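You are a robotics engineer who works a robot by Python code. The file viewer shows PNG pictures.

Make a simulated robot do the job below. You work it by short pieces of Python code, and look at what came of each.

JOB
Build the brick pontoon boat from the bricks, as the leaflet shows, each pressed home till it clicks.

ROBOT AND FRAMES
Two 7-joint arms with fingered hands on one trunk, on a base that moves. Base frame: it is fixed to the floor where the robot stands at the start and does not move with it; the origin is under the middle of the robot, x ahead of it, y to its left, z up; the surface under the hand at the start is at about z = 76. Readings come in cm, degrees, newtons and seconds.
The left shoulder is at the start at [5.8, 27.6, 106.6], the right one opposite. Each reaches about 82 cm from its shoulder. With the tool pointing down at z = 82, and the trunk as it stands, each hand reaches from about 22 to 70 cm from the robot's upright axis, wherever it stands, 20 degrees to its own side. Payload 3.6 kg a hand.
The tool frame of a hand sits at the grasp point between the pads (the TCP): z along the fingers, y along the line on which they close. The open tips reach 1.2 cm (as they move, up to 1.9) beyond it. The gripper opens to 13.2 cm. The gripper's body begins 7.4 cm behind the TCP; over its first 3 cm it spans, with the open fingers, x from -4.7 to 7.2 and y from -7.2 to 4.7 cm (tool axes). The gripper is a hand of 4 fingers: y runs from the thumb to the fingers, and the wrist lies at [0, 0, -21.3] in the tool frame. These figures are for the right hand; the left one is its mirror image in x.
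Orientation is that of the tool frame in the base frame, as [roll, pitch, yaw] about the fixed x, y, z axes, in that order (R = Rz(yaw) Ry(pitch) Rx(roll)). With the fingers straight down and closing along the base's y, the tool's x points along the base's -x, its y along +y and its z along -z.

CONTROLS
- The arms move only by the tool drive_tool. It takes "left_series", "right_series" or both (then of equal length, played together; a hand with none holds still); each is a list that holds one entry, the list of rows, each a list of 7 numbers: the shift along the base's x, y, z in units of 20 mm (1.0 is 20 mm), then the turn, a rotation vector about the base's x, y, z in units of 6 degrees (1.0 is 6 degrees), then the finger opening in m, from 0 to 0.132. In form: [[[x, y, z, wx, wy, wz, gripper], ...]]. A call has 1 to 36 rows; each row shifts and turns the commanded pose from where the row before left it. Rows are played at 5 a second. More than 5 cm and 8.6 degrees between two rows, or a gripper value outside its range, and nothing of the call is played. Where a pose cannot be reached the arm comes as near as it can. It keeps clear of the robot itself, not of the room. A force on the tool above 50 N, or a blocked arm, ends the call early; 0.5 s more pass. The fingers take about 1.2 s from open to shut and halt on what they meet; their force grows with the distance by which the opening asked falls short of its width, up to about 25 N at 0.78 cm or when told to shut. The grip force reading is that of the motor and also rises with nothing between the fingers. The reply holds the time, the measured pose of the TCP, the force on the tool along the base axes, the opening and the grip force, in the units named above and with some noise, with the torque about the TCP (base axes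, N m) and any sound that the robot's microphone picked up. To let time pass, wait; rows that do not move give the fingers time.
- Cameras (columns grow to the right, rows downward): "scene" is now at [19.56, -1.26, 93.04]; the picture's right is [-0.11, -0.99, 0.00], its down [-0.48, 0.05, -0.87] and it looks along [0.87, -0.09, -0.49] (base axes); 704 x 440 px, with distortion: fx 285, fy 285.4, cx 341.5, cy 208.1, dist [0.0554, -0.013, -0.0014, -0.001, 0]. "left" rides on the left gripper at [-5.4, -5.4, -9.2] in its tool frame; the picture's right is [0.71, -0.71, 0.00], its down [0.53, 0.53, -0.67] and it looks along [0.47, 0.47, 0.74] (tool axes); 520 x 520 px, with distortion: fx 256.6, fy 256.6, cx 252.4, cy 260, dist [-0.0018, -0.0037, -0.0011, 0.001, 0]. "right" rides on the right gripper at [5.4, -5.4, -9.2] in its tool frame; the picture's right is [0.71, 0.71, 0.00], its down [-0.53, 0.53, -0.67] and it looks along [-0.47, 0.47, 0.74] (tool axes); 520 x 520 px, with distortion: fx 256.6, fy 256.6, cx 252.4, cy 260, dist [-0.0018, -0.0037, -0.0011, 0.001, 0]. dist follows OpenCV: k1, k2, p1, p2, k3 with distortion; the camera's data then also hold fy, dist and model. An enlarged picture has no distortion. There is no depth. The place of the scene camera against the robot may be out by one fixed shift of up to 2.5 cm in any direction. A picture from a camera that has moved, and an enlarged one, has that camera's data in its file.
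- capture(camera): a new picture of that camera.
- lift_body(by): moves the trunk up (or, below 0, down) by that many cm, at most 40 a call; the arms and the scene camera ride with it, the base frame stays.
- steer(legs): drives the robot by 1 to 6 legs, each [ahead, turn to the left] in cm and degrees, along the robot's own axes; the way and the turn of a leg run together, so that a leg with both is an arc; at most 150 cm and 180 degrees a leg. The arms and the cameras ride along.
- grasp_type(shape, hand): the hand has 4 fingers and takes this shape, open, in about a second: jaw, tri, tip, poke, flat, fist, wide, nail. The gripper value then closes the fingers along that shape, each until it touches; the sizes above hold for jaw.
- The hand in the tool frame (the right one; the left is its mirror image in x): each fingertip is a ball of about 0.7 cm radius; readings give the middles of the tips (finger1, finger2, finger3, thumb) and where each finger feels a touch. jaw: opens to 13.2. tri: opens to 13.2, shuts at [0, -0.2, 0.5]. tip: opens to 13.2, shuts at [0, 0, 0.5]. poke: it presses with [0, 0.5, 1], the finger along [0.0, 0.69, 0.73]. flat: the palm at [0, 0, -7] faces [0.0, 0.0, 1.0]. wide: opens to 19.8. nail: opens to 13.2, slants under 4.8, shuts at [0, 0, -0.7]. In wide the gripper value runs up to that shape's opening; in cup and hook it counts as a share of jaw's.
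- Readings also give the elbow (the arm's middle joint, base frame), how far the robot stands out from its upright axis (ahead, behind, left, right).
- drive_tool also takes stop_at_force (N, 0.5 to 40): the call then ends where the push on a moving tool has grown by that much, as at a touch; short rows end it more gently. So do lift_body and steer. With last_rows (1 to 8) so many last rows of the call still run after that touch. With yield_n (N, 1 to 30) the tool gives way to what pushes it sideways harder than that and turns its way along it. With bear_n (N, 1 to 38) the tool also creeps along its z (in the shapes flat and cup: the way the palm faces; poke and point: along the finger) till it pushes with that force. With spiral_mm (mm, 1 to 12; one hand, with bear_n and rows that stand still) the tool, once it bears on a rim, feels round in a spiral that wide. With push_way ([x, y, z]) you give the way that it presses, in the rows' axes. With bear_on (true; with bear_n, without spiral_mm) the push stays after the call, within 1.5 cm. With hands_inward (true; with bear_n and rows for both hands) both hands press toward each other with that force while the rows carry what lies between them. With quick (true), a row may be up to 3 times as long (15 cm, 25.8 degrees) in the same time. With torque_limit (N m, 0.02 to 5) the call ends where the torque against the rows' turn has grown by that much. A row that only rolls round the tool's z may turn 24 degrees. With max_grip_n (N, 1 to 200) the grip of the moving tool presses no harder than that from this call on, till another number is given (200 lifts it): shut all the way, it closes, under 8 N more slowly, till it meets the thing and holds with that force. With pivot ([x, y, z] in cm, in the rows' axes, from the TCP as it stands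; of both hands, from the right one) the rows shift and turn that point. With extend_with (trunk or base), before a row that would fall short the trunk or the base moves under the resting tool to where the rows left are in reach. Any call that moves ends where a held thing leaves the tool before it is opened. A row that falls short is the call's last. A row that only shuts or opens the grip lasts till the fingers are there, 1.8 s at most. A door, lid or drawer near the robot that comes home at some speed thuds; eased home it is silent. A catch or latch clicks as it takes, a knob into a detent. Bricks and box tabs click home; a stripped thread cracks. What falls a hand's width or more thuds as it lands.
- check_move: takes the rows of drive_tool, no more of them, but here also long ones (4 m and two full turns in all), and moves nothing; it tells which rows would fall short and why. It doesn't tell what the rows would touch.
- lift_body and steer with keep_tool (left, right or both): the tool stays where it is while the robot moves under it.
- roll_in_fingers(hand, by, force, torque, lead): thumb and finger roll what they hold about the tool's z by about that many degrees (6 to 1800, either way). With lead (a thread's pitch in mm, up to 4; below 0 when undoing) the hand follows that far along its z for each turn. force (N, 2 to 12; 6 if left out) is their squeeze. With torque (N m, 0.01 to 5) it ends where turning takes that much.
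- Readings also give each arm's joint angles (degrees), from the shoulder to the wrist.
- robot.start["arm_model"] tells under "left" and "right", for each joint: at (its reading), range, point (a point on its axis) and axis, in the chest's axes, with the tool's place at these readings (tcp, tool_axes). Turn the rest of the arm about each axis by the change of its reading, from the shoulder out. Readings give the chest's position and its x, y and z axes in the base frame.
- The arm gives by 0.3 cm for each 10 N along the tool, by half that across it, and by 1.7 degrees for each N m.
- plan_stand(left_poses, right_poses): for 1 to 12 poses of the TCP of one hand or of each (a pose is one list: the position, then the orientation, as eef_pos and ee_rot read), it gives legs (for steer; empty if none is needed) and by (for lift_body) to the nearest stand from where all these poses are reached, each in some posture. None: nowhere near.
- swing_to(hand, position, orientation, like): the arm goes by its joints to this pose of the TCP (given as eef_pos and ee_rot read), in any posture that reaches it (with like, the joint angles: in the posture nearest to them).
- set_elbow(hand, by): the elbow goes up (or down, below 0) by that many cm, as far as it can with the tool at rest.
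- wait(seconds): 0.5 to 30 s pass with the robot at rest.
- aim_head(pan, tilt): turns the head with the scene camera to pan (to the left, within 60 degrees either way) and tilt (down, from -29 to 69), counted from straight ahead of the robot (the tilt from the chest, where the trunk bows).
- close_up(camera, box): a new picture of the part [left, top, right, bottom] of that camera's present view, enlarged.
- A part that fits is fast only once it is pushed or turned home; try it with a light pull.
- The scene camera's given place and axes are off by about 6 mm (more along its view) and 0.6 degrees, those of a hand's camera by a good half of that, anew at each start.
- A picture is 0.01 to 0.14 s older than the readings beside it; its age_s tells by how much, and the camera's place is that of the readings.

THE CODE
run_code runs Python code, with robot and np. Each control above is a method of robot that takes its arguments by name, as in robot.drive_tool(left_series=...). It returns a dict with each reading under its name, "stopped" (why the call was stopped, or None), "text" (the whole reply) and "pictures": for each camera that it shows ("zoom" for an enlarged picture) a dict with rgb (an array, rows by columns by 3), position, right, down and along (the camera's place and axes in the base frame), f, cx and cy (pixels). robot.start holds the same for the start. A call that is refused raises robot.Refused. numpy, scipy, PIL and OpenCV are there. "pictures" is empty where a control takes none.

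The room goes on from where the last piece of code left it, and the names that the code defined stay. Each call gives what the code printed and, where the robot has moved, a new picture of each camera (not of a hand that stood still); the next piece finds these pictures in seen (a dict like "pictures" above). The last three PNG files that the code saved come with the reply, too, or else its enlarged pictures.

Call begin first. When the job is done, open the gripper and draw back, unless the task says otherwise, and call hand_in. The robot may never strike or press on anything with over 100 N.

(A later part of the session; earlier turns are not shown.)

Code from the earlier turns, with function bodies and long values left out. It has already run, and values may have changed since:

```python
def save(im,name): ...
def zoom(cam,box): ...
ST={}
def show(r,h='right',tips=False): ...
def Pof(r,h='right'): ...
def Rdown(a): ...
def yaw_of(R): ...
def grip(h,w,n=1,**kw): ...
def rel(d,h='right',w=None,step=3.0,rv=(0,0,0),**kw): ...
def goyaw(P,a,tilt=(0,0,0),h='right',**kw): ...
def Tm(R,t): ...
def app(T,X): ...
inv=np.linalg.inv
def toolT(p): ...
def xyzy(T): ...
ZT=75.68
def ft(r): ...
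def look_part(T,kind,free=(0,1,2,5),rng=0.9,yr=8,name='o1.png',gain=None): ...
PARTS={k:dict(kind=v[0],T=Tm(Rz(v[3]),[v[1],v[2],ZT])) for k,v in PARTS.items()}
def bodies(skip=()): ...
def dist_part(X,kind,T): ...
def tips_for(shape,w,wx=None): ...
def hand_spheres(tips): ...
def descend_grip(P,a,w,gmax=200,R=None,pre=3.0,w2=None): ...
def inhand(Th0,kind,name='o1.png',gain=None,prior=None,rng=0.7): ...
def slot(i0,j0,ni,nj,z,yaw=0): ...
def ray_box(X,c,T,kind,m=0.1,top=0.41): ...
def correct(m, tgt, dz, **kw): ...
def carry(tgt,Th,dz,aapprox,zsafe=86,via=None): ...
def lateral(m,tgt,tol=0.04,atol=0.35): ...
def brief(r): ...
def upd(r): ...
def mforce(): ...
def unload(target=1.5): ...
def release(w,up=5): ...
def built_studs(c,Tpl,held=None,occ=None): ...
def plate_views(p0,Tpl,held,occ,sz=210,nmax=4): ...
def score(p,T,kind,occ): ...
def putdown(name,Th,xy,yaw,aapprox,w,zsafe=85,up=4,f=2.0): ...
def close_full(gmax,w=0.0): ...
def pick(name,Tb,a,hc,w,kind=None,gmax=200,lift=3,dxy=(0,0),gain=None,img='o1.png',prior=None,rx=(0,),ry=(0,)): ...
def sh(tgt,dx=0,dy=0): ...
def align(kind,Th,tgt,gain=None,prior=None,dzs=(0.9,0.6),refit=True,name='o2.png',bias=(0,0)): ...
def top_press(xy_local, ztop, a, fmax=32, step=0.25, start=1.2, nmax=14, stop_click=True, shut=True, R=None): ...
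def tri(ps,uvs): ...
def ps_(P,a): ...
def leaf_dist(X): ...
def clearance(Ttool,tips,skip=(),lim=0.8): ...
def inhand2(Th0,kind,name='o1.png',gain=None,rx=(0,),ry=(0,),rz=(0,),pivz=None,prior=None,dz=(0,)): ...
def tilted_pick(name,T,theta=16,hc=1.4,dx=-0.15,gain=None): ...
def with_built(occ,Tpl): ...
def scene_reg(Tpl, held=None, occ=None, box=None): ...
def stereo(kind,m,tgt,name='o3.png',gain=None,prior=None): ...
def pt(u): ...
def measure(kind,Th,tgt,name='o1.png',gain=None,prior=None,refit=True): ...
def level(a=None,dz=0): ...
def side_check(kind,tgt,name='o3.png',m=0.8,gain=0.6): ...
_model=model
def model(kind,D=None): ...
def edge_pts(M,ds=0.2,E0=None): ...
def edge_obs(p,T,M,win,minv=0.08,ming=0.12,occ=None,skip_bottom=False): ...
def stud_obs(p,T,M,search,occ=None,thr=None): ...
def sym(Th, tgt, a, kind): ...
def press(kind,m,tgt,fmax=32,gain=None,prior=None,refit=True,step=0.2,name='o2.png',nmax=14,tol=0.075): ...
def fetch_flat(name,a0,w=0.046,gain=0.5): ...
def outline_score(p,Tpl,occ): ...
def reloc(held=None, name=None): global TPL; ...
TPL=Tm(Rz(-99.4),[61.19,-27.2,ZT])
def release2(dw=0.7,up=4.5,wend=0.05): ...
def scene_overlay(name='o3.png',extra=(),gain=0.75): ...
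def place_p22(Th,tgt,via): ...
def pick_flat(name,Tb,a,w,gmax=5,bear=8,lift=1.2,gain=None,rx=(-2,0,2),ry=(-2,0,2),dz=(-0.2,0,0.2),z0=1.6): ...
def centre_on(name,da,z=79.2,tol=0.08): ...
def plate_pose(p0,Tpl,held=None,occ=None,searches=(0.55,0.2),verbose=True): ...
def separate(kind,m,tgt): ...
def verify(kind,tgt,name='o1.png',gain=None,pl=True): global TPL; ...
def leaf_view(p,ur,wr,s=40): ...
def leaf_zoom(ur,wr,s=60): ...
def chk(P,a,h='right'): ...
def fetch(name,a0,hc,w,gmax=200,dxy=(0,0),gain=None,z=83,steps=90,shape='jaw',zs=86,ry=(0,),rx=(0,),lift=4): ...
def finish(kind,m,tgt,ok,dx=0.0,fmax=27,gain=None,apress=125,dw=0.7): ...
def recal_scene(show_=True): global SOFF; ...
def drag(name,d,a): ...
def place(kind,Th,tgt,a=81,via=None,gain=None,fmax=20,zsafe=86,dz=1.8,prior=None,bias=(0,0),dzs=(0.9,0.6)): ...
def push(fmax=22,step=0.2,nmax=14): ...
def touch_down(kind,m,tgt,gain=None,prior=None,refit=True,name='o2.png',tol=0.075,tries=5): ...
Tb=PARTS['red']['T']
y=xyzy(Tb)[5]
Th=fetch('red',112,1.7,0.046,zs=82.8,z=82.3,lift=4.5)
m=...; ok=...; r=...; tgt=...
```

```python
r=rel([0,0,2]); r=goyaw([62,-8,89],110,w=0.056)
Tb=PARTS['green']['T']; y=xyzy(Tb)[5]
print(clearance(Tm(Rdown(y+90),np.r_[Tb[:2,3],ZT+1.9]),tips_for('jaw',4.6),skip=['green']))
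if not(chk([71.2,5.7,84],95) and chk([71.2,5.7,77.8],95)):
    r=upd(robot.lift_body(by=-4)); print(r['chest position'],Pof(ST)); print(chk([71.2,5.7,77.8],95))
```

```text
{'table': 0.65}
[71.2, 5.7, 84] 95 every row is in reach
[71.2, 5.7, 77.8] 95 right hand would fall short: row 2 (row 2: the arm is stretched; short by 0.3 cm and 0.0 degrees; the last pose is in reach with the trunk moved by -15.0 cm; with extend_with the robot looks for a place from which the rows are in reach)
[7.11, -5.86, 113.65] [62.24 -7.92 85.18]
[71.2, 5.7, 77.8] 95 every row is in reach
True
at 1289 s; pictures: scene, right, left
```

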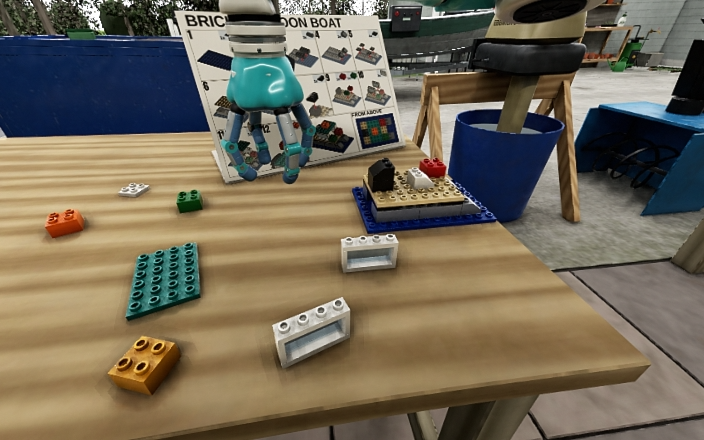

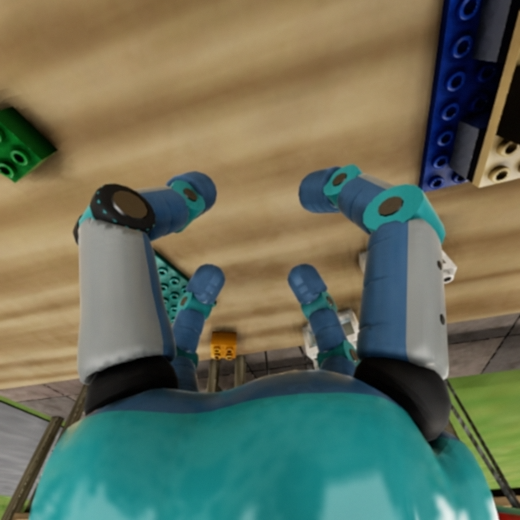

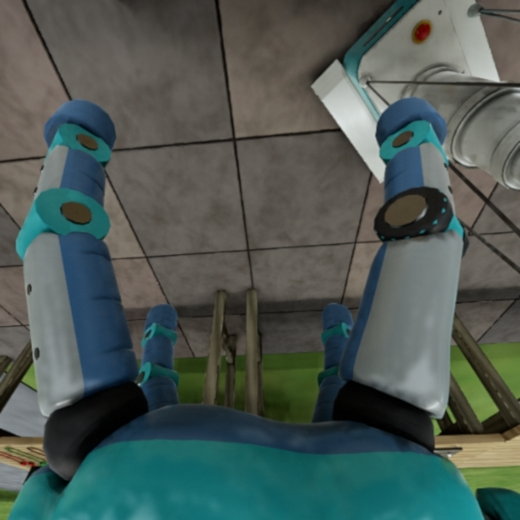

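```python
r=upd(robot.steer(legs=[[3,0]])); print(r['robot x, y, heading'],r['stopped'])
r=upd(robot.aim_head(pan=-50,tilt=28))
r=goyaw([66,0,85],160)
Th=fetch('green',185,1.7,0.046,zs=84.5,z=82.5,lift=4.5)
if Th is not None:
    tgt=slot(7,1,2,2,3.84)
    r=goyaw([64,-4,88.5],130); r=goyaw([58,-29,88.5],100); reloc(('b22',Th)); recal_scene()
    m,ok=place('b22',Th,tgt,zsafe=87); print(ok)
    if ok: finish('b22',m,tgt,ok,dw=1.2)
```

```text
[8.91, -4.93, 31.1] None
b22 {'ne': [197], 'ns': [4], 'med': 0.056, 'inl': 0.94}
[70.91  5.59 75.74  0.    0.    4.51]
green yaw 184.51 {'table': 0.68}
R [70.73, 5.66, 77.97] [179.7, 0.1, 4.6] F [0.7, 0.0, 1.0] M [-0.03, -0.03, 0.02] w 4.52 gf 0.0 stop None right joints allow a turn about the tool's z of: [210.0, -140.0]
[[1.82, 0.02, 0.4], [-0.01, 1.98, 0.51], [-1.95, -0.06, 0.33], [0.09, -1.88, 0.41]] 2.83 24.6 [[1.61, 0.06, 0.43], [-0.01, 1.66, 0.52], [-1.57, 0.01, 0.36], [0.0, -1.5, 0.35]]
[[1.82, 0.02, 0.4], [-0.01, 1.98, 0.51], [-1.95, -0.06, 0.33], [0.09, -1.88, 0.41]] 2.83 25.0 [[1.58, 0.01, 0.44], [-0.05, 1.56, 0.53], [-1.55, -0.06, 0.45], [0.09, -1.53, 0.46]]
in hand 132.5 [4] 0.91 [  -0.02    0.09    2.11 -179.68    0.05    0.34] change [-0.19 -0.02  0.12  0.02  0.05 -0.26]
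  plate n=53/53 med=0.09 [ 60.2  -29.31  75.58  -0.08   0.02 -98.97]  outline [((0, 0), 138), ((1, 0), 46), ((1, 1), 43)]
  scene shift [ 0.06  0.15 -0.07] [-0.905  0.867  1.406]
{'B11tan': 0.31, 'B12slope': 0.6}
yaw 81.3736115490362
R [56.68, -31.89, 83.33] [179.8, -0.2, -98.2] F [-0.2, 0.6, -0.2] M [0.02, -0.02, 0.04] w 2.83 gf 24.4 stop None right_touch: [[1.61, -0.04, 0.4], [-0.08, 1.64, 0.45], [-1.62, -0.03, 0.41], [-0.01, -1.49, 0.43]] | right joints allow a turn about the tool's z of: [100.0, -240.0]
  plate n=26/27 med=0.10 [ 60.29 -29.18  75.68  -0.06  -0.03 -98.87] scene n=42 0.12
    held [143, 138] [4, 3] 0.88 [   0.01    0.05    2.07 -179.64    0.13    0.43]  ERR [ 0.03 -0.    1.75  0.33 -0.3   0.24]
  plate n=24/26 med=0.11 [ 60.43 -29.36  75.58  -0.05   0.16 -98.99] scene n=39 0.12
    held [141, 136] [4, 3] 0.92 [   0.01    0.05    2.07 -179.66    0.09    0.52]  ERR [ 0.08  0.02  0.93 -0.3   0.14 -0.23]
  plate n=26/27 med=0.11 [ 60.3  -29.24  75.66  -0.21   0.08 -98.98] scene n=39 0.12
    held [140, 134] [4, 3] 0.91 [   0.02    0.05    2.07 -179.72    0.19    0.46]  ERR [ 0.05 -0.04  0.67 -0.31  0.02 -0.17]
aligned True
  plate n=26/27 med=0.11 [ 60.29 -29.22  75.62  -0.24   0.05 -98.94] scene n=38 0.12
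    held [141, 137] [4, 3] 0.94 [   0.01    0.05    2.06 -179.78    0.34    0.61]  ERR [-0.01  0.    0.32 -0.04 -0.19 -0.07]
    F [-0.8, -0.9, 2.7] True
  ** SOUND 1323.2 heard: click
  press [(6.5, 81.81), (9.1, 81.89), (8.4, 81.62), (12.1, 81.59)] [-1.82 -1.83 12.1 ] 
  plate n=24/25 med=0.13 [ 60.35 -29.28  75.75  -0.09  -0.02 -98.84] scene n=36 0.12
    held [134, 113] [4, 3] 0.96 [   0.02    0.05    2.   -179.66   -0.      0.44]  ERR [-0.01  0.01  0.    0.22  0.02  0.1 ]
True
  unloaded [-0.16  1.01  1.79]
[[2.65, 0.0, 0.45], [0.01, 2.6, 0.53], [-2.74, 0.0, 0.57], [0.04, -2.78, 0.48]] 4.06 0.1 None
  plate n=38/42 med=0.09 [ 60.29 -29.35  75.63  -0.13  -0.01 -98.77]  outline [((0, 0), 130), ((0, 1), 41), ((1, 1), 38)]
  plate n=38/38 med=0.09 [ 60.3  -29.34  75.64  -0.12  -0.   -98.75]
    verify 43 [4, 4] 0.93 [ 0.    0.02  0.    0.37 -0.09  0.02] corner gaps [-0.01  0.01 -0.01  0.02]
clicked True [ 60.3  -29.34  75.68   0.     0.   -98.75]
at 1334 s; pictures: scene, right, left, o1.png, o2.png, o3.png
```

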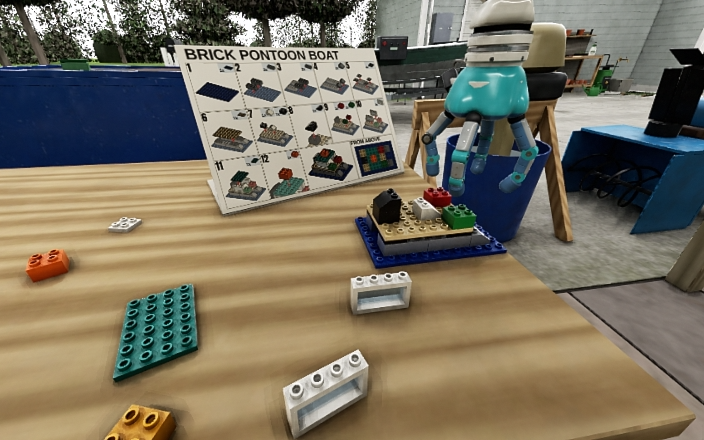

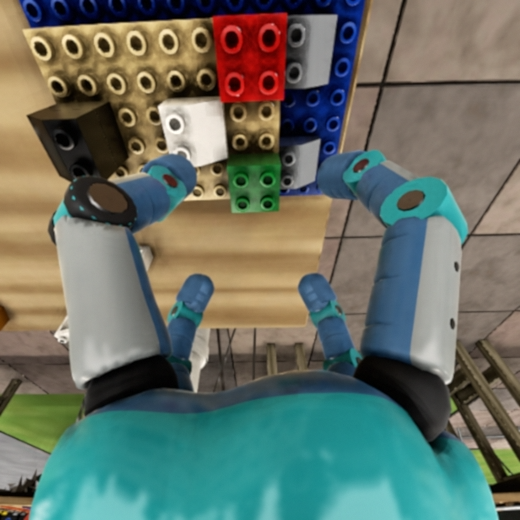

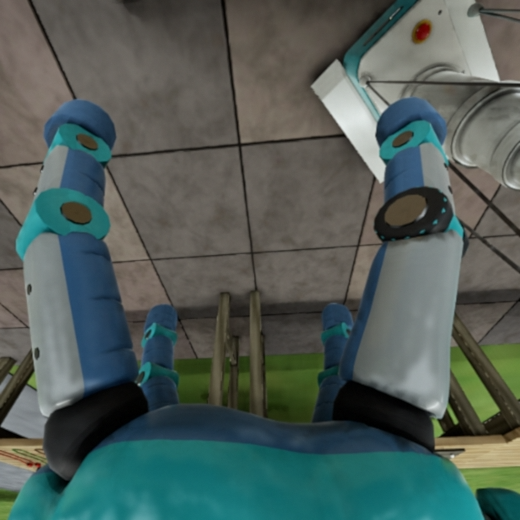

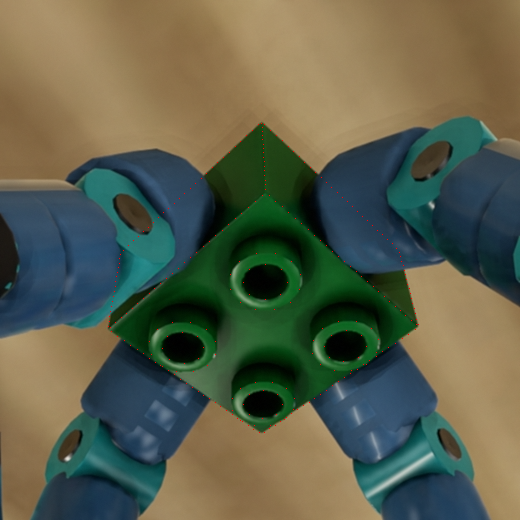

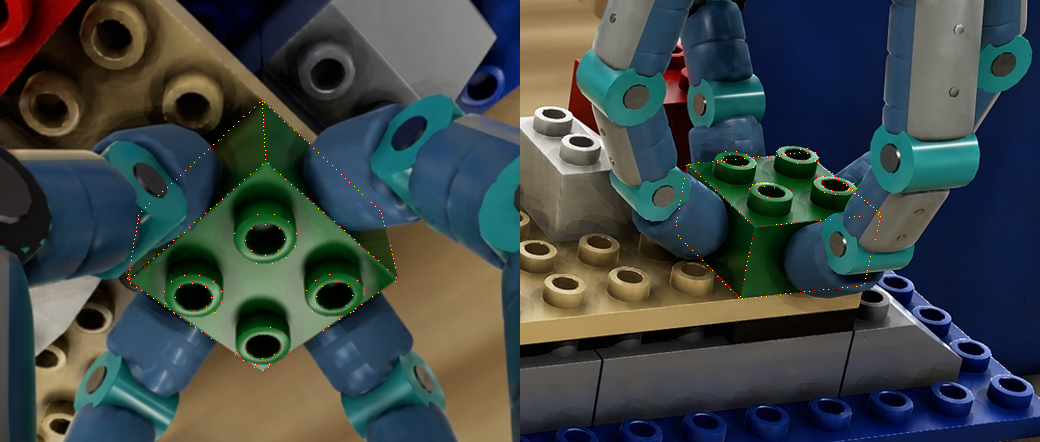

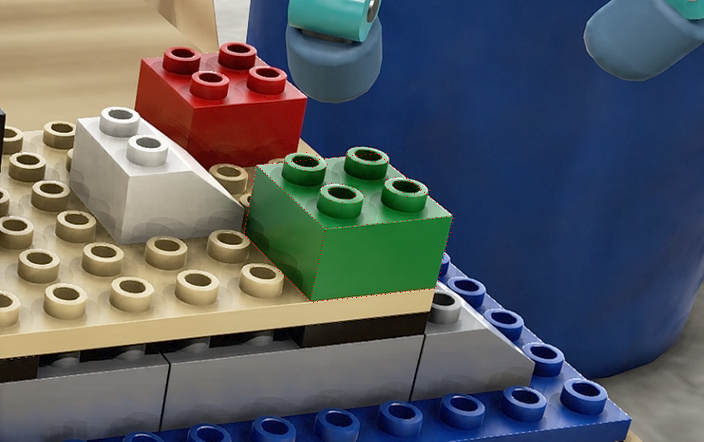

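```python
import inspect
for k,v in PARTS.items(): print(k,v['kind'],v.get('used'),np.round(xyzy(v['T']),2))
print(xyzy(TPL))
```

```text
g1 b24 True [  47.78  -15.83   75.58    0.      0.   -116.72]
g2 b24 True [ 59.47  -8.41  75.68   0.     0.   -81.76]
g3 b24 True [ 39.98 -26.33  75.72   0.     0.   -20.37]
g4 b24 True [ 69.24  12.81  75.75   0.     0.   -36.25]
s1 slope True [  74.09  -37.51   75.68    0.      0.   -100.02]
s2 slope True [ 73.92 -37.28  75.68   0.     0.   -98.54]
sk slope True [ 66.86 -14.12  75.69   0.     0.   163.33]
sw slope True [ 48.23 -31.27  75.66   0.     0.    89.87]
p1 p22 True [50.1  -5.69 75.47  0.    0.   15.72]
p2 p22 True [63.94  5.94 75.55  0.    0.   22.38]
p3 p22 True [ 59.77  -4.89  75.68   0.     0.   -39.07]
p4 p22 True [46.08 26.16 75.69  0.    0.   -0.29]
tan tan True [56.43 23.56 75.72  0.    0.   79.33]
teal teal None [54.59  6.02 75.68  0.    0.   98.41]
k b22 True [ 51.46  -3.94  75.51   0.     0.   -31.65]
red b22 True [ 40.48 -16.93  75.58   0.     0.    20.73]
green b22 True [70.91  5.59 75.74  0.    0.    4.51]
or b22 None [69.42 20.64 75.68  0.    0.   18.71]
ye b22 None [ 43.31   5.08  75.65   0.     0.   -30.18]
wp p22 None [ 79.22  15.22  75.68   0.     0.   -26.34]
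w1 win None [ 41.27  -8.29  75.72   0.     0.   -81.07]
w2 win False [ 49.48 -16.56  75.71   0.     0.    79.96]
[ 60.3  -29.34  75.68   0.     0.   -98.75]
at 1334 s; pictures: none, as the robot has not moved
```

```python
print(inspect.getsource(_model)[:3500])
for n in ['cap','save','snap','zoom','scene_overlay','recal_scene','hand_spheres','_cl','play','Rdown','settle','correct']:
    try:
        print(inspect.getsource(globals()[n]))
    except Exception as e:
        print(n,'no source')
p=robot.capture(camera='scene')['pictures']['scene']; 
from PIL import Image
Image.fromarray(p['rgb']).resize((1408,880),Image.LANCZOS).save('o1.png')
p=robot.capture(camera='right')['pictures']['right']; Image.fromarray(p['rgb']).resize((1040,1040),Image.LANCZOS).save('o2.png')
```

```text
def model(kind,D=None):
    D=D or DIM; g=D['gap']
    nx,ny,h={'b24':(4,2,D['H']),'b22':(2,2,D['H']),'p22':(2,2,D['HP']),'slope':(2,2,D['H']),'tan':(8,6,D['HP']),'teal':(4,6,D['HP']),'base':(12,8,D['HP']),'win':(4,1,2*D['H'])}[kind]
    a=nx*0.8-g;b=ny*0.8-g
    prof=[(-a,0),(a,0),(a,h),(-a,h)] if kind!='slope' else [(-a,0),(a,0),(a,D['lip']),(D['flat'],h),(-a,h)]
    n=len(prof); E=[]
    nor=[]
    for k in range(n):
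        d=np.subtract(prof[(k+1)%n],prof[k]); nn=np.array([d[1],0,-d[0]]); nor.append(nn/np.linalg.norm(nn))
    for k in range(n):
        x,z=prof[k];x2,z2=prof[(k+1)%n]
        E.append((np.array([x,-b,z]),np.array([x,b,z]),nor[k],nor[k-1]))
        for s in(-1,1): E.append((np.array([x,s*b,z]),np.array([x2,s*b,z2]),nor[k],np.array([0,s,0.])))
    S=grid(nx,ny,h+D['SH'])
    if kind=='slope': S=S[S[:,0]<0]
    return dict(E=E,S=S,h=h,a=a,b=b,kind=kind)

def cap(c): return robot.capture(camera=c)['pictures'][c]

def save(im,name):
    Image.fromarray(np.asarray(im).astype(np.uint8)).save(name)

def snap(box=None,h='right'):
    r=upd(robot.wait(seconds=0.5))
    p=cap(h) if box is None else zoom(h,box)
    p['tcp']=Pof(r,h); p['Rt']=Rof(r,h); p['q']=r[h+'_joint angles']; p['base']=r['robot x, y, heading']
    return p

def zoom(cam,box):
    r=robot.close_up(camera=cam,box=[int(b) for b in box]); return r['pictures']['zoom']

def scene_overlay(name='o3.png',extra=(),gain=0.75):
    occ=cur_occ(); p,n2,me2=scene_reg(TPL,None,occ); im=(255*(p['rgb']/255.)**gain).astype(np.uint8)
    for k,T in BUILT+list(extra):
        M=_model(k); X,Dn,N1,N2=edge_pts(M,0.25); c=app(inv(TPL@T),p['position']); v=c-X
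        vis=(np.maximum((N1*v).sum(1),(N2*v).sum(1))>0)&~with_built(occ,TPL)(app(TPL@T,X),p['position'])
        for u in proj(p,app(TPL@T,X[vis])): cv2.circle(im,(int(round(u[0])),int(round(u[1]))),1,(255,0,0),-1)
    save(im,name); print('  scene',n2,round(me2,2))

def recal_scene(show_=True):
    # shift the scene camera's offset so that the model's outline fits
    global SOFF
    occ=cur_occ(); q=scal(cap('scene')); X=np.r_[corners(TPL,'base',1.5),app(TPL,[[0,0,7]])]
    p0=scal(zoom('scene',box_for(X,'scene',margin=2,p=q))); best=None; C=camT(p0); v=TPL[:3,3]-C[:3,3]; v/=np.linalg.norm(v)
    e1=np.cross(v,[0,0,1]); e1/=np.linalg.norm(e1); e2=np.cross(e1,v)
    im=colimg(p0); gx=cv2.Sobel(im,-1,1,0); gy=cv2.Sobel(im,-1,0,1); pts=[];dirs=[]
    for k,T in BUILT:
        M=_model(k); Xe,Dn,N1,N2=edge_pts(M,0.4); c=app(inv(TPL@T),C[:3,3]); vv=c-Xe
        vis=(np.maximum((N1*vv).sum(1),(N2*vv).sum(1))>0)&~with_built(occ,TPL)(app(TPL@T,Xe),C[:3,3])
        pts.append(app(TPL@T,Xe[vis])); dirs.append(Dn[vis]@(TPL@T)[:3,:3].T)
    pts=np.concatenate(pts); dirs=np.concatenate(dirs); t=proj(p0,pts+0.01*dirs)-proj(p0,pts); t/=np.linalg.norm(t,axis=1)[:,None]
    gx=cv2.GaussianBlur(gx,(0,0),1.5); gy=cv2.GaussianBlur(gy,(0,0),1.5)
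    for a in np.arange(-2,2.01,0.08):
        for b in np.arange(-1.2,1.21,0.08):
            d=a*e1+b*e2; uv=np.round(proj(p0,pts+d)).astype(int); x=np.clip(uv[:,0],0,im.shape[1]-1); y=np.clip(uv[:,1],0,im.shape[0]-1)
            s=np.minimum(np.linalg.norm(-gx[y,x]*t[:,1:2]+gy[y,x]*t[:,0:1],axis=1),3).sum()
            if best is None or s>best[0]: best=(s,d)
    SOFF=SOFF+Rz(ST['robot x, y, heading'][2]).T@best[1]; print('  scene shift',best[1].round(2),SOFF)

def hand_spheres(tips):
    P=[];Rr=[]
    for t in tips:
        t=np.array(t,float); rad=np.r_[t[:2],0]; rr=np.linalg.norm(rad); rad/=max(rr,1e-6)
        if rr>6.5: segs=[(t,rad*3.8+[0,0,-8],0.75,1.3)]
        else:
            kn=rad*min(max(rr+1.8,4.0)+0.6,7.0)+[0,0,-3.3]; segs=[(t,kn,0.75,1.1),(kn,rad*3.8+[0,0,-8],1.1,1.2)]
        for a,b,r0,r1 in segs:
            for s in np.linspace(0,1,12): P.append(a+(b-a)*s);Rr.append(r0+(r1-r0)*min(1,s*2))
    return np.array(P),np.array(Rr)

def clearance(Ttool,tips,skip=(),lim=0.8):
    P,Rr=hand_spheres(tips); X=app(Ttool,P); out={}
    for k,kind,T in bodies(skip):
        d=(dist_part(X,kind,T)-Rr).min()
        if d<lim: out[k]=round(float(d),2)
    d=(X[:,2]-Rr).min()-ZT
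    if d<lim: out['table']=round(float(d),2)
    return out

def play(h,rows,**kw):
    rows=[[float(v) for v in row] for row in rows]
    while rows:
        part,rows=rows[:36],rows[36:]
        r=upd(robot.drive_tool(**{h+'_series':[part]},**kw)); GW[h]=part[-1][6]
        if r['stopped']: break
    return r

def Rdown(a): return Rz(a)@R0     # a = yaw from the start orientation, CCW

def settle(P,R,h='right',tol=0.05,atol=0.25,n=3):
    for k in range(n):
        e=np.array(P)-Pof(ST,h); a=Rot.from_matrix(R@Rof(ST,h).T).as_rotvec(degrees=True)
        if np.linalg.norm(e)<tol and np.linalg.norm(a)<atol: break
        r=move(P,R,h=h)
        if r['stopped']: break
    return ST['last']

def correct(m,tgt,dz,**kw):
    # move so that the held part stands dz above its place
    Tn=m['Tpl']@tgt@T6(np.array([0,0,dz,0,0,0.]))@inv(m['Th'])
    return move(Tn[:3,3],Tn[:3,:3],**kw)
at 1334 s; pictures: o1.png, o2.png
```

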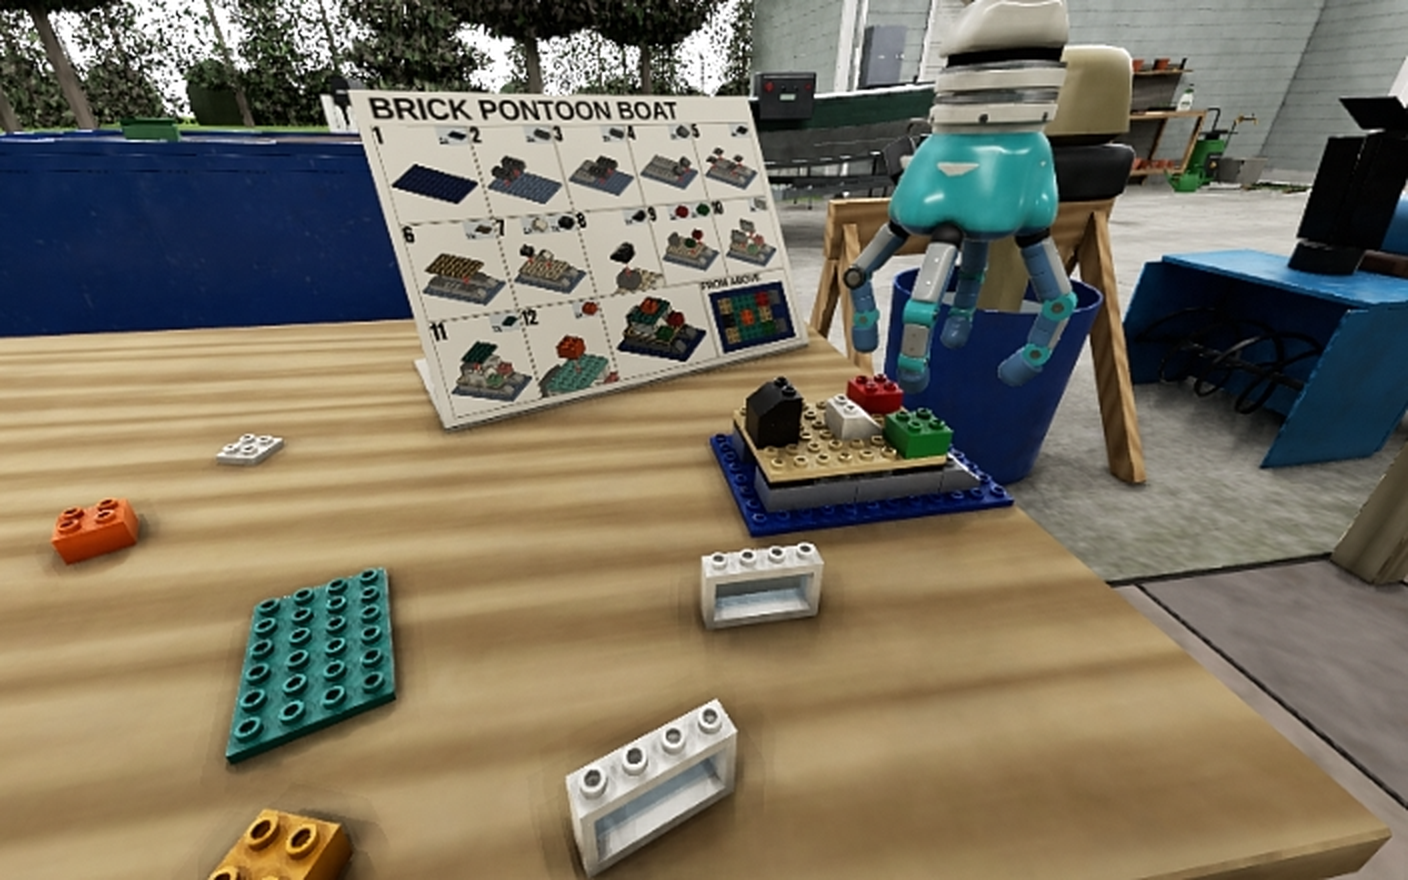

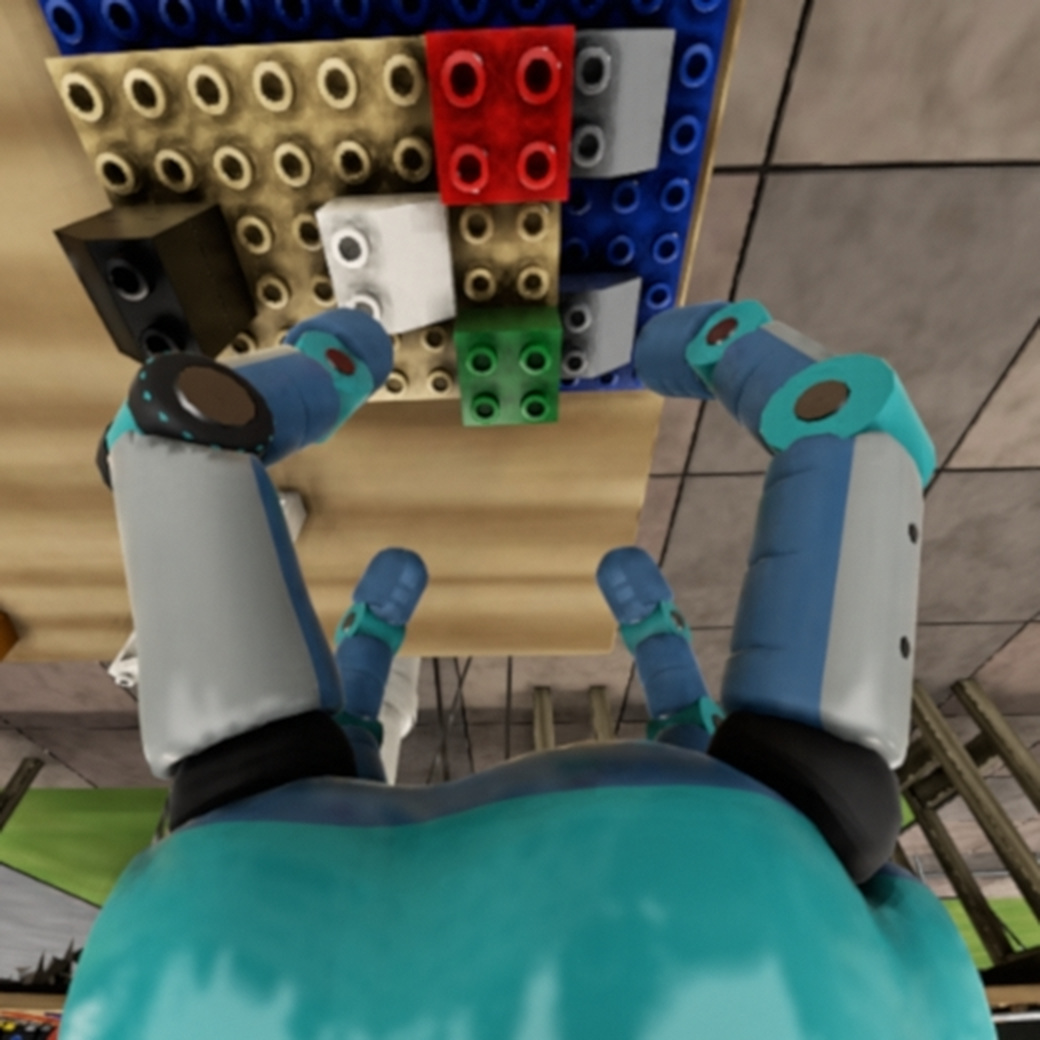

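```python
z1=zoom('scene',[300,95,405,185]); z2=zoom('scene',[205,140,360,215]); z3=zoom('scene',[335,260,425,325])
save(z1['rgb'],'o1.png'); save(z2['rgb'],'o2.png'); save(z3['rgb'],'o3.png')
print(ST['right_fingertips'],Pof(ST),ST['right_grip_width'])
```

```text
[[4.44, 0.01, 0.5], [0.07, 4.4, 0.53], [-4.38, 0.02, 0.47], [0.02, -4.39, 0.43]] [ 56.5  -32.03  87.26] 7.49
at 1334 s; pictures: o1.png, o2.png, o3.png
```

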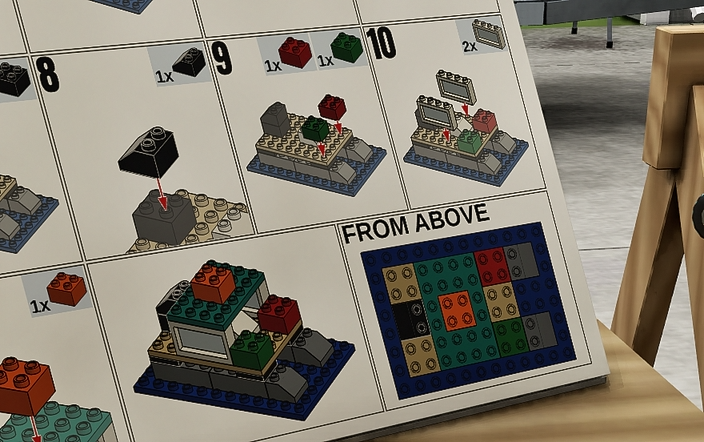

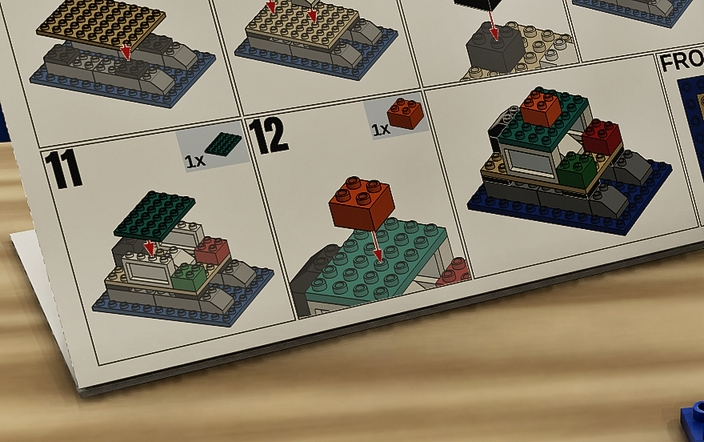

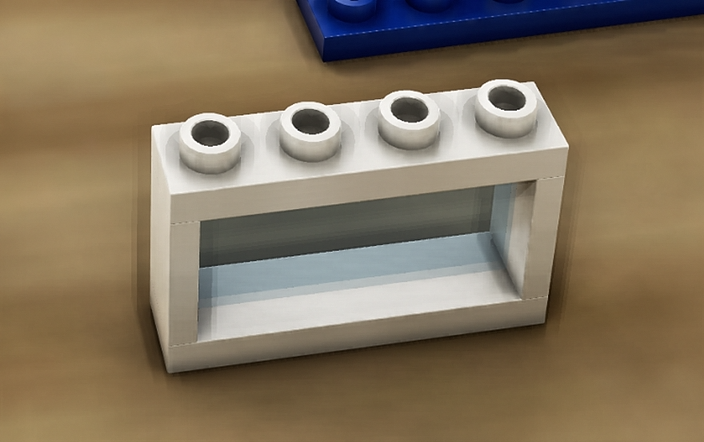

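```python
Tb=PARTS['w2']['T']; print(chk(np.r_[Tb[:2,3],80.0],80))
r=rel([0,0,1.5]); r=goyaw([Tb[0,3],Tb[1,3],88.5],80,w=0.08); show(r)
Tb=centre_on('w2',0,z=83.5)
P=np.r_[Tb[:2,3],ZT+3.8+0.5]; a=xyzy(Tb)[5]
print(clearance(Tm(Rdown(a),P-[0,0,0.27]),tips_for('jaw',8.0),skip=['w2']))
Tb,p=look_part(Tb,'win',name='o1.png')
# clearance at the two places
for j in (6,1):
    tgt=slot(3,j,4,1,3.84)
    for aa in (81,171):
        X=app(TPL@tgt,[0,0,3.55+0.5])
        tips=tips_for('jaw',1.6+0.8,6.4+0.8) if aa==81 else tips_for('jaw',6.4+0.8,1.6+0.8)
        print(j,aa,clearance(Tm(Rdown(aa),X),tips,lim=1.5))
```

```text
[ 49.484 -16.559  80.   ] 80 every row is in reach
True
R [49.55, -16.45, 88.36] [179.9, -0.1, -100.0] F [-0.1, 0.3, 1.1] M [0.0, 0.02, 0.0] w 7.89 gf 0.0 stop None right joints allow a turn about the tool's z of: [60.0, -280.0]
win {'ne': [122], 'ns': [4], 'med': 0.023, 'inl': 0.97}
[ 49.53 -16.54  75.62   0.     0.    80.14]
in tool [  -0.04   -0.04    7.8   180.     -0.2  -179.94]
{}
win {'ne': [120], 'ns': [4], 'med': 0.018, 'inl': 0.98}
[ 49.49 -16.74  75.71   0.     0.    80.13]
6 81 {'B12slope': 0.87, 'B15b22': 0.47}
6 171 {'B12slope': 0.87, 'B15b22': 0.47}
1 81 {'B12slope': 0.86, 'B16b22': 0.47}
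1 171 {'B12slope': 0.86, 'B16b22': 0.47}
at 1339 s; pictures: scene, right, o1.png
```

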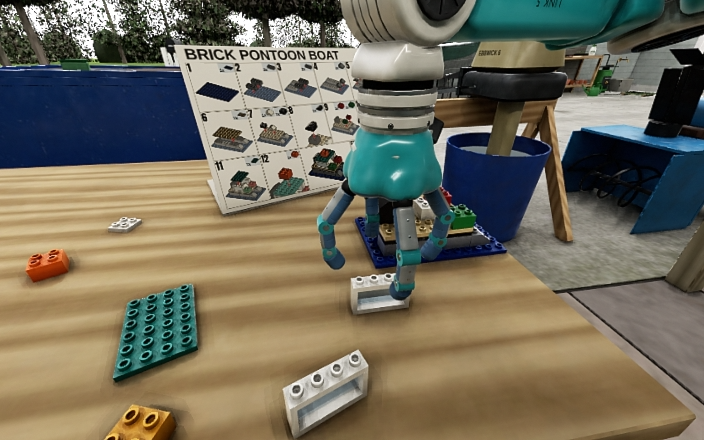

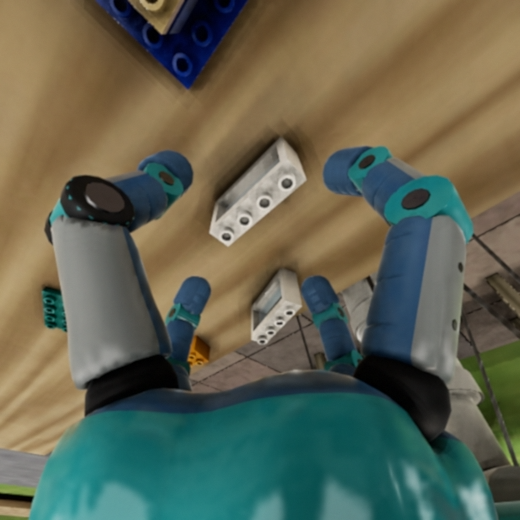

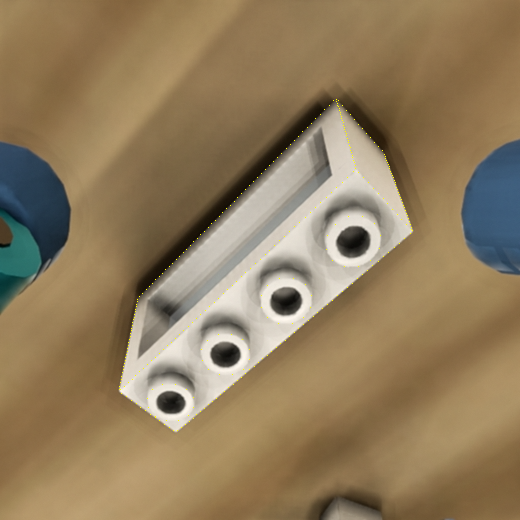

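```python
def centre2(name,da,dz_t,tol=0.06,n=5,kind=None):
    # servo on the part's place in the tool frame
    kind=PARTS[name]['kind']; Tb=PARTS[name]['T']
    for k in range(n):
        Tb,p=look_part(Tb,kind,name=None,rng=0.7,yr=3); Tt=toolT(p); d=inv(Tt)@Tb
        ea=(xyzy(Tb)[5]+da-yaw_of(Tt[:3,:3])+180)%360-180
        e=Tb[:3,3]+[0,0,dz_t]-Tt[:3,3]; print('  in tool',xyzy(d),'e',e.round(2),round(ea,2))
        if np.hypot(*e[:2])<tol and abs(e[2])<0.08 and abs(ea)<0.6: break
        r=rel(e*0.9,rv=(0,0,ea*0.9),step=0.8,stop_at_force=4)
        if r['stopped']: show(r); return None,None
    PARTS[name]['T']=Tb; return Tb,d
r=rel([0,0,-2.0],step=1,stop_at_force=4)
Tb,d=centre2('w2',0,5.6,tol=0.12,n=2)
Tb,d=centre2('w2',0,4.32)
show(ST['last']); print(ST['right_fingertips'])
z=zoom('scene',[325,240,435,330]); save(z['rgb'],'o1.png')
```

```text
win {'ne': [123], 'ns': [4], 'med': 0.023, 'inl': 0.98}
[ 49.56 -16.62  75.67   0.     0.    80.15]
  in tool [  -0.08    0.03    5.82  180.     -0.2  -179.95] e [-0.02  0.1  -0.22] -0.05
win {'ne': [121], 'ns': [4], 'med': 0.019, 'inl': 0.98}
[ 49.6  -16.56  75.71   0.     0.    80.14]
  in tool [   0.04   -0.06    5.58  180.     -0.2  -179.94] e [ 0.06 -0.03  0.02] -0.06
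win {'ne': [121], 'ns': [4], 'med': 0.025, 'inl': 0.99}
[ 49.59 -16.55  75.71   0.     0.    80.15]
  in tool [   0.03   -0.06    5.58  180.     -0.2  -179.95] e [ 0.06 -0.02 -1.26] -0.05
win {'ne': [115], 'ns': [4], 'med': 0.021, 'inl': 0.99}
[ 49.42 -16.51  75.73   0.     0.    80.12]
  in tool [   0.01    0.05    4.44  180.     -0.1  -179.92] e [-0.05  0.01 -0.12] -0.08
win {'ne': [116], 'ns': [4], 'med': 0.015, 'inl': 0.98}
[ 49.5  -16.51  75.73   0.     0.    80.07]
  in tool [ -0.05  -0.04   4.23 179.9   -0.2  179.53] e [0.05 0.06 0.09] 0.47
win {'ne': [116], 'ns': [4], 'med': 0.023, 'inl': 0.98}
[ 49.44 -16.56  75.77   0.     0.    80.15]
  in tool [   0.02    0.04    4.34  179.9    -0.1  -179.95] e [-0.04 -0.   -0.02] -0.05
R [49.48, -16.56, 80.11] [179.9, 0.1, -99.8] F [0.4, 0.1, -0.2] M [0.02, 0.01, 0.0] w 7.89 gf 0.0 stop None left_mean force: [-0.05, -0.04, -0.09] | right_mean force: [-0.09, 0.12, 0.55]
[[4.74, -0.03, 0.58], [-0.07, 4.62, 0.49], [-4.64, -0.01, 0.52], [-0.04, -4.57, 0.47]]
at 1346 s; pictures: scene, right, o1.png
```

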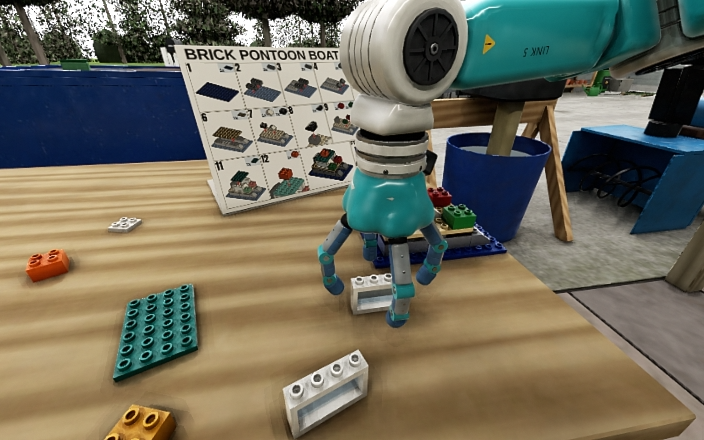

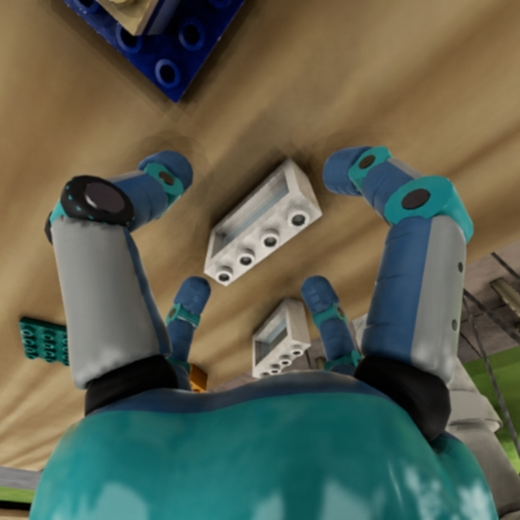

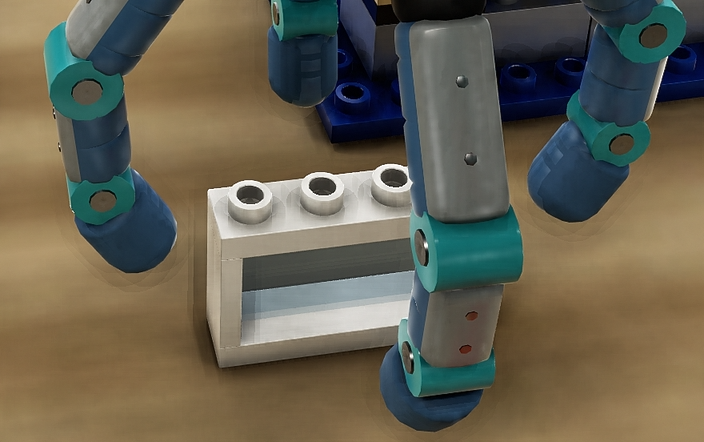

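```python
Th0=d.copy()
r=close_full(12)
for k in range(3):
    r=grip('right',0.0,n=5); ft(r)
    if r['right_grip_width']<1.8: break
print(r['text'][:900])
Th=inhand2(Th0,'win',name='o2.png',rx=(-8,0,8))
z=zoom('scene',[325,240,435,330]); save(z['rgb'],'o1.png')
```

```text
[[3.67, -0.05, 0.43], [0.02, 1.59, 0.53], [-3.64, 0.04, 0.47], [0.05, -0.77, 0.5]] 2.54 12.3 [[3.22, 0.04, 0.49], [-0.08, 1.18, 0.48], [-3.11, -0.01, 0.53], [0.03, -0.36, 0.43]]
[[3.67, -0.05, 0.43], [0.02, 1.59, 0.53], [-3.64, 0.04, 0.47], [-0.02, -0.86, 0.38]] 2.6 11.7 [[3.22, -0.01, 0.53], [0.01, 1.17, 0.49], [-3.18, 0.06, 0.47], [-0.02, -0.44, 0.45]]
[[3.67, -0.05, 0.43], [0.02, 1.59, 0.53], [-3.64, 0.04, 0.47], [0.03, -0.8, 0.45]] 2.6 11.8 [[3.26, 0.04, 0.52], [0.01, 1.13, 0.42], [-3.21, 0.05, 0.49], [-0.08, -0.35, 0.54]]
[[3.67, -0.05, 0.43], [0.02, 1.59, 0.53], [-3.64, 0.04, 0.47], [0.03, -0.8, 0.45]] 2.6 12.1 [[3.21, 0.04, 0.52], [0.01, 1.22, 0.51], [-3.14, -0.08, 0.5], [-0.1, -0.37, 0.48]]
time_s: 1354.0
left_eef_pos: [30.28, 44.62, 103.72]
left_ee_rot: [180.0, -0.1, -148.7]
left_contact_force: [-1.0, -0.1, 0.0]
left_mean force: [-0.01, -0.15, 0.12]
left_moment: [0.01, 0.0, -0.03]
left_grip_width: 13.19
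left_finger_force: 0.1
left_shape: jaw
left_fingertips: [[-7.35, -0.02, 0.47], [0.04, 7.3, 0.52], [7.28, 0.0, 0.45], [-0.03, -7.25, 0.52]]
left_joint angles: [68.9, 68.0, -41.9, 106.7, -84.5, 109.0, -36.3]
left_elbow: [3.71, 52.35, 115.72]
right_eef_pos: [49.48, -16.56, 80.1]
right_ee_rot: [179.9, 0.1, -99.8]
right_contact_force: [0.7, -0.2, -0.3]
right_mean force: [0.06, -0.04, 0.05]
right_moment: [0.01, 0.0, 0.01]
right_grip_width: 2.6
right_finger_force: 12.1
right_shape: jaw
right_fingertips: [[3.67, -0.05, 0.43], [0.02, 1.59, 0.53], [-3.64, 0.04, 0.47], [0.03, -0.8, 0.45]]
right_touch: [[3.21, 0.04, 0.52], [0.01, 1.22, 0.51], [-3.14, -0.08, 0.5], [-0.1, -0.37, 0.48]]
r
in hand 76.8 [4] 0.99 [ -0.01   0.37   4.25 179.48  -0.32 179.73] change [ 0.03  0.33  0.09 -0.42  0.21  0.32]
at 1354 s; pictures: scene, right, o2.png, o1.png
```

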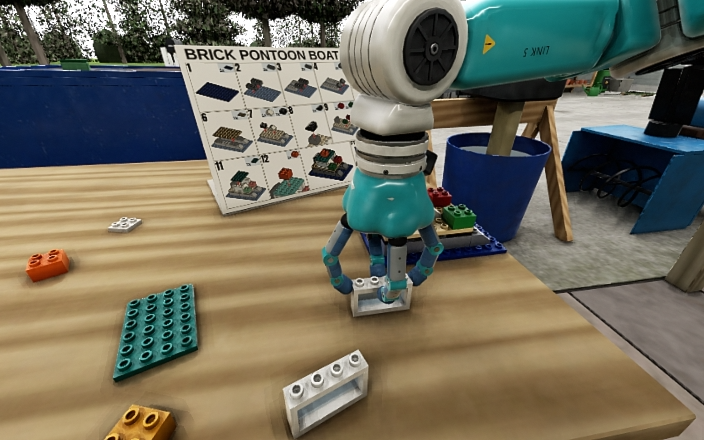

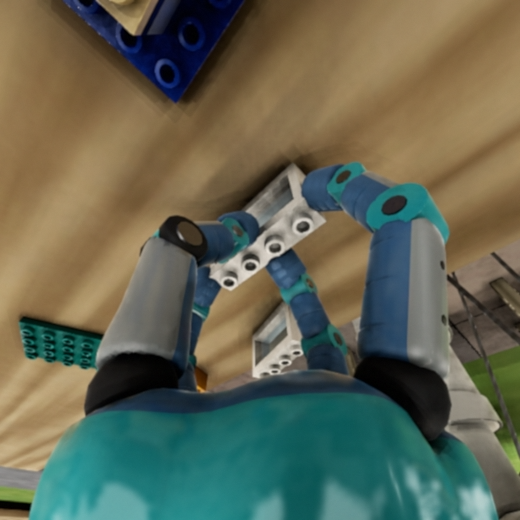

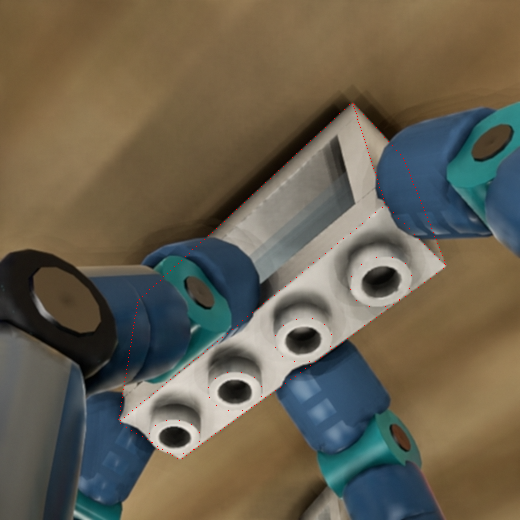

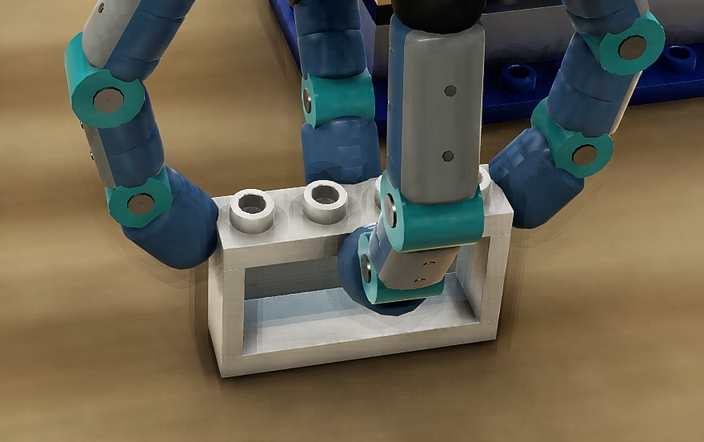

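```python
r=rel([0,0,1.0],step=0.4); ft(r)
r=grip('right',0.0,n=6,max_grip_n=18); ft(r)
r=rel([0,0,3.0],step=1); r=upd(robot.wait(seconds=1.5)); ft(r)
PARTS['w2']['used']=True
Th=inhand2(Th,'win',name='o2.png',rx=(-8,0,8))
```

```text
[[3.67, -0.05, 0.43], [0.01, 1.51, 0.46], [-3.64, 0.04, 0.47], [0.03, -0.8, 0.45]] 2.57 11.8 [[3.24, -0.04, 0.42], [0.01, 1.06, 0.37], [-3.25, 0.01, 0.52], [0.04, -0.33, 0.5]]
[[3.59, -0.04, 0.43], [0.01, 1.51, 0.46], [-3.6, 0.0, 0.41], [0.03, -0.8, 0.45]] 2.57 18.0 [[3.2, 0.04, 0.52], [-0.03, 1.08, 0.44], [-3.25, -0.02, 0.42], [0.04, -0.37, 0.46]]
[[3.59, -0.04, 0.43], [0.01, 1.51, 0.46], [-3.6, 0.0, 0.41], [0.03, -0.8, 0.45]] 2.57 17.6 [[3.25, -0.09, 0.47], [0.03, 1.06, 0.37], [-3.2, -0.06, 0.41], [0.03, -0.3, 0.51]]
in hand 71.7 [4] 0.95 [  -0.02    0.42    4.22 -179.42   -0.1   179.79] change [ 0.    0.05  0.03  1.1  -0.21 -0.06]
at 1360 s; pictures: scene, right, o2.png
```

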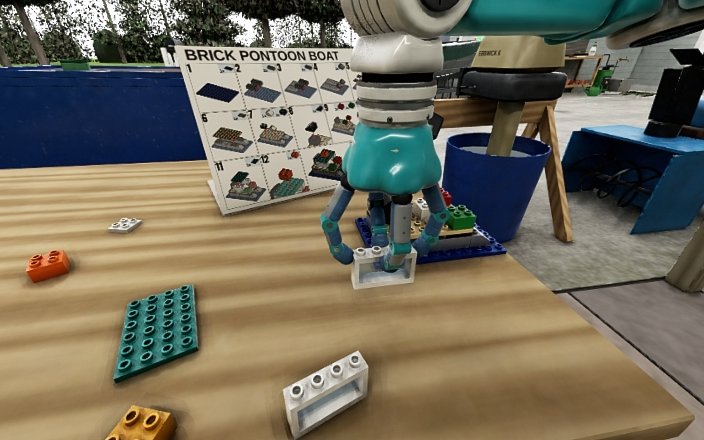

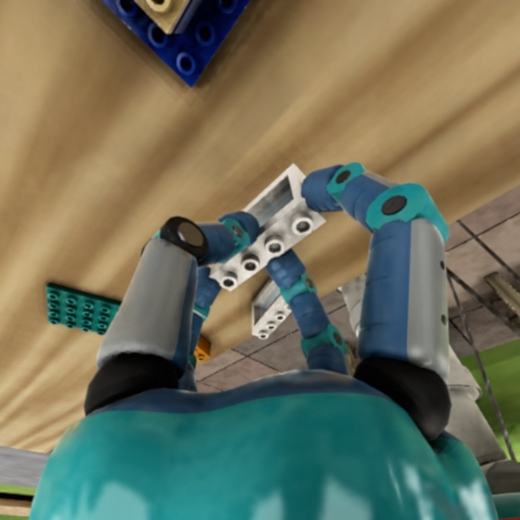

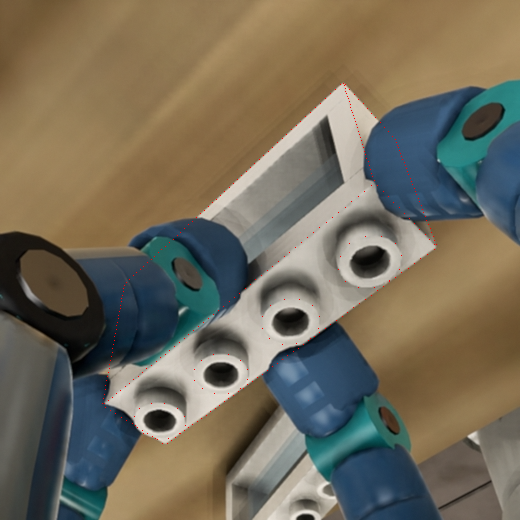

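```python
tgt=slot(3,6,4,1,3.84); Th=sym(Th,tgt,81,'win')
Tt=TPL@tgt@inv(Th); Tt[2,3]-=0.27; print(clearance(Tt,ST['right_fingertips'],lim=1.2))
carry(sh(tgt,-0.3,0),Th,3.2,81,zsafe=90.5)
print(reloc(held=('win',Th),name='o1.png'),xyzy(TPL))
m=measure('win',Th,tgt,name='o2.png')
```

```text
{'B15b22': 0.44}
yaw 81.03648151964828
R [65.1, -28.11, 87.0] [-179.5, -0.1, -98.8] F [0.7, 0.6, 0.3] M [0.01, 0.03, 0.0] w 2.54 gf 17.8 stop None right_touch: [[3.13, -0.04, 0.59], [0.06, 1.03, 0.42], [-3.21, -0.06, 0.48], [0.01, -0.44, 0.61]] | right joints allow a turn about the tool's z of: [100.0, -240.0]
  plate n=29/29 med=0.09 [ 60.24 -29.28  75.74  -0.14  -0.02 -98.78]  outline [((0, 0), 311), ((1, 0), 225), ((-1, 0), 223)]
(0, 0) [ 60.24 -29.28  75.68   0.     0.   -98.78]
  plate n=28/28 med=0.09 [ 60.24 -29.26  75.74  -0.15   0.08 -98.78] scene n=45 0.10
    held [69, 107] [4, 2] 0.88 [ -0.01   0.42   4.21 179.12   0.12  -0.21]  ERR [-0.31  0.25  3.23 -0.23 -0.3   0.19]
at 1366 s; pictures: scene, right, o1.png, o2.png
```

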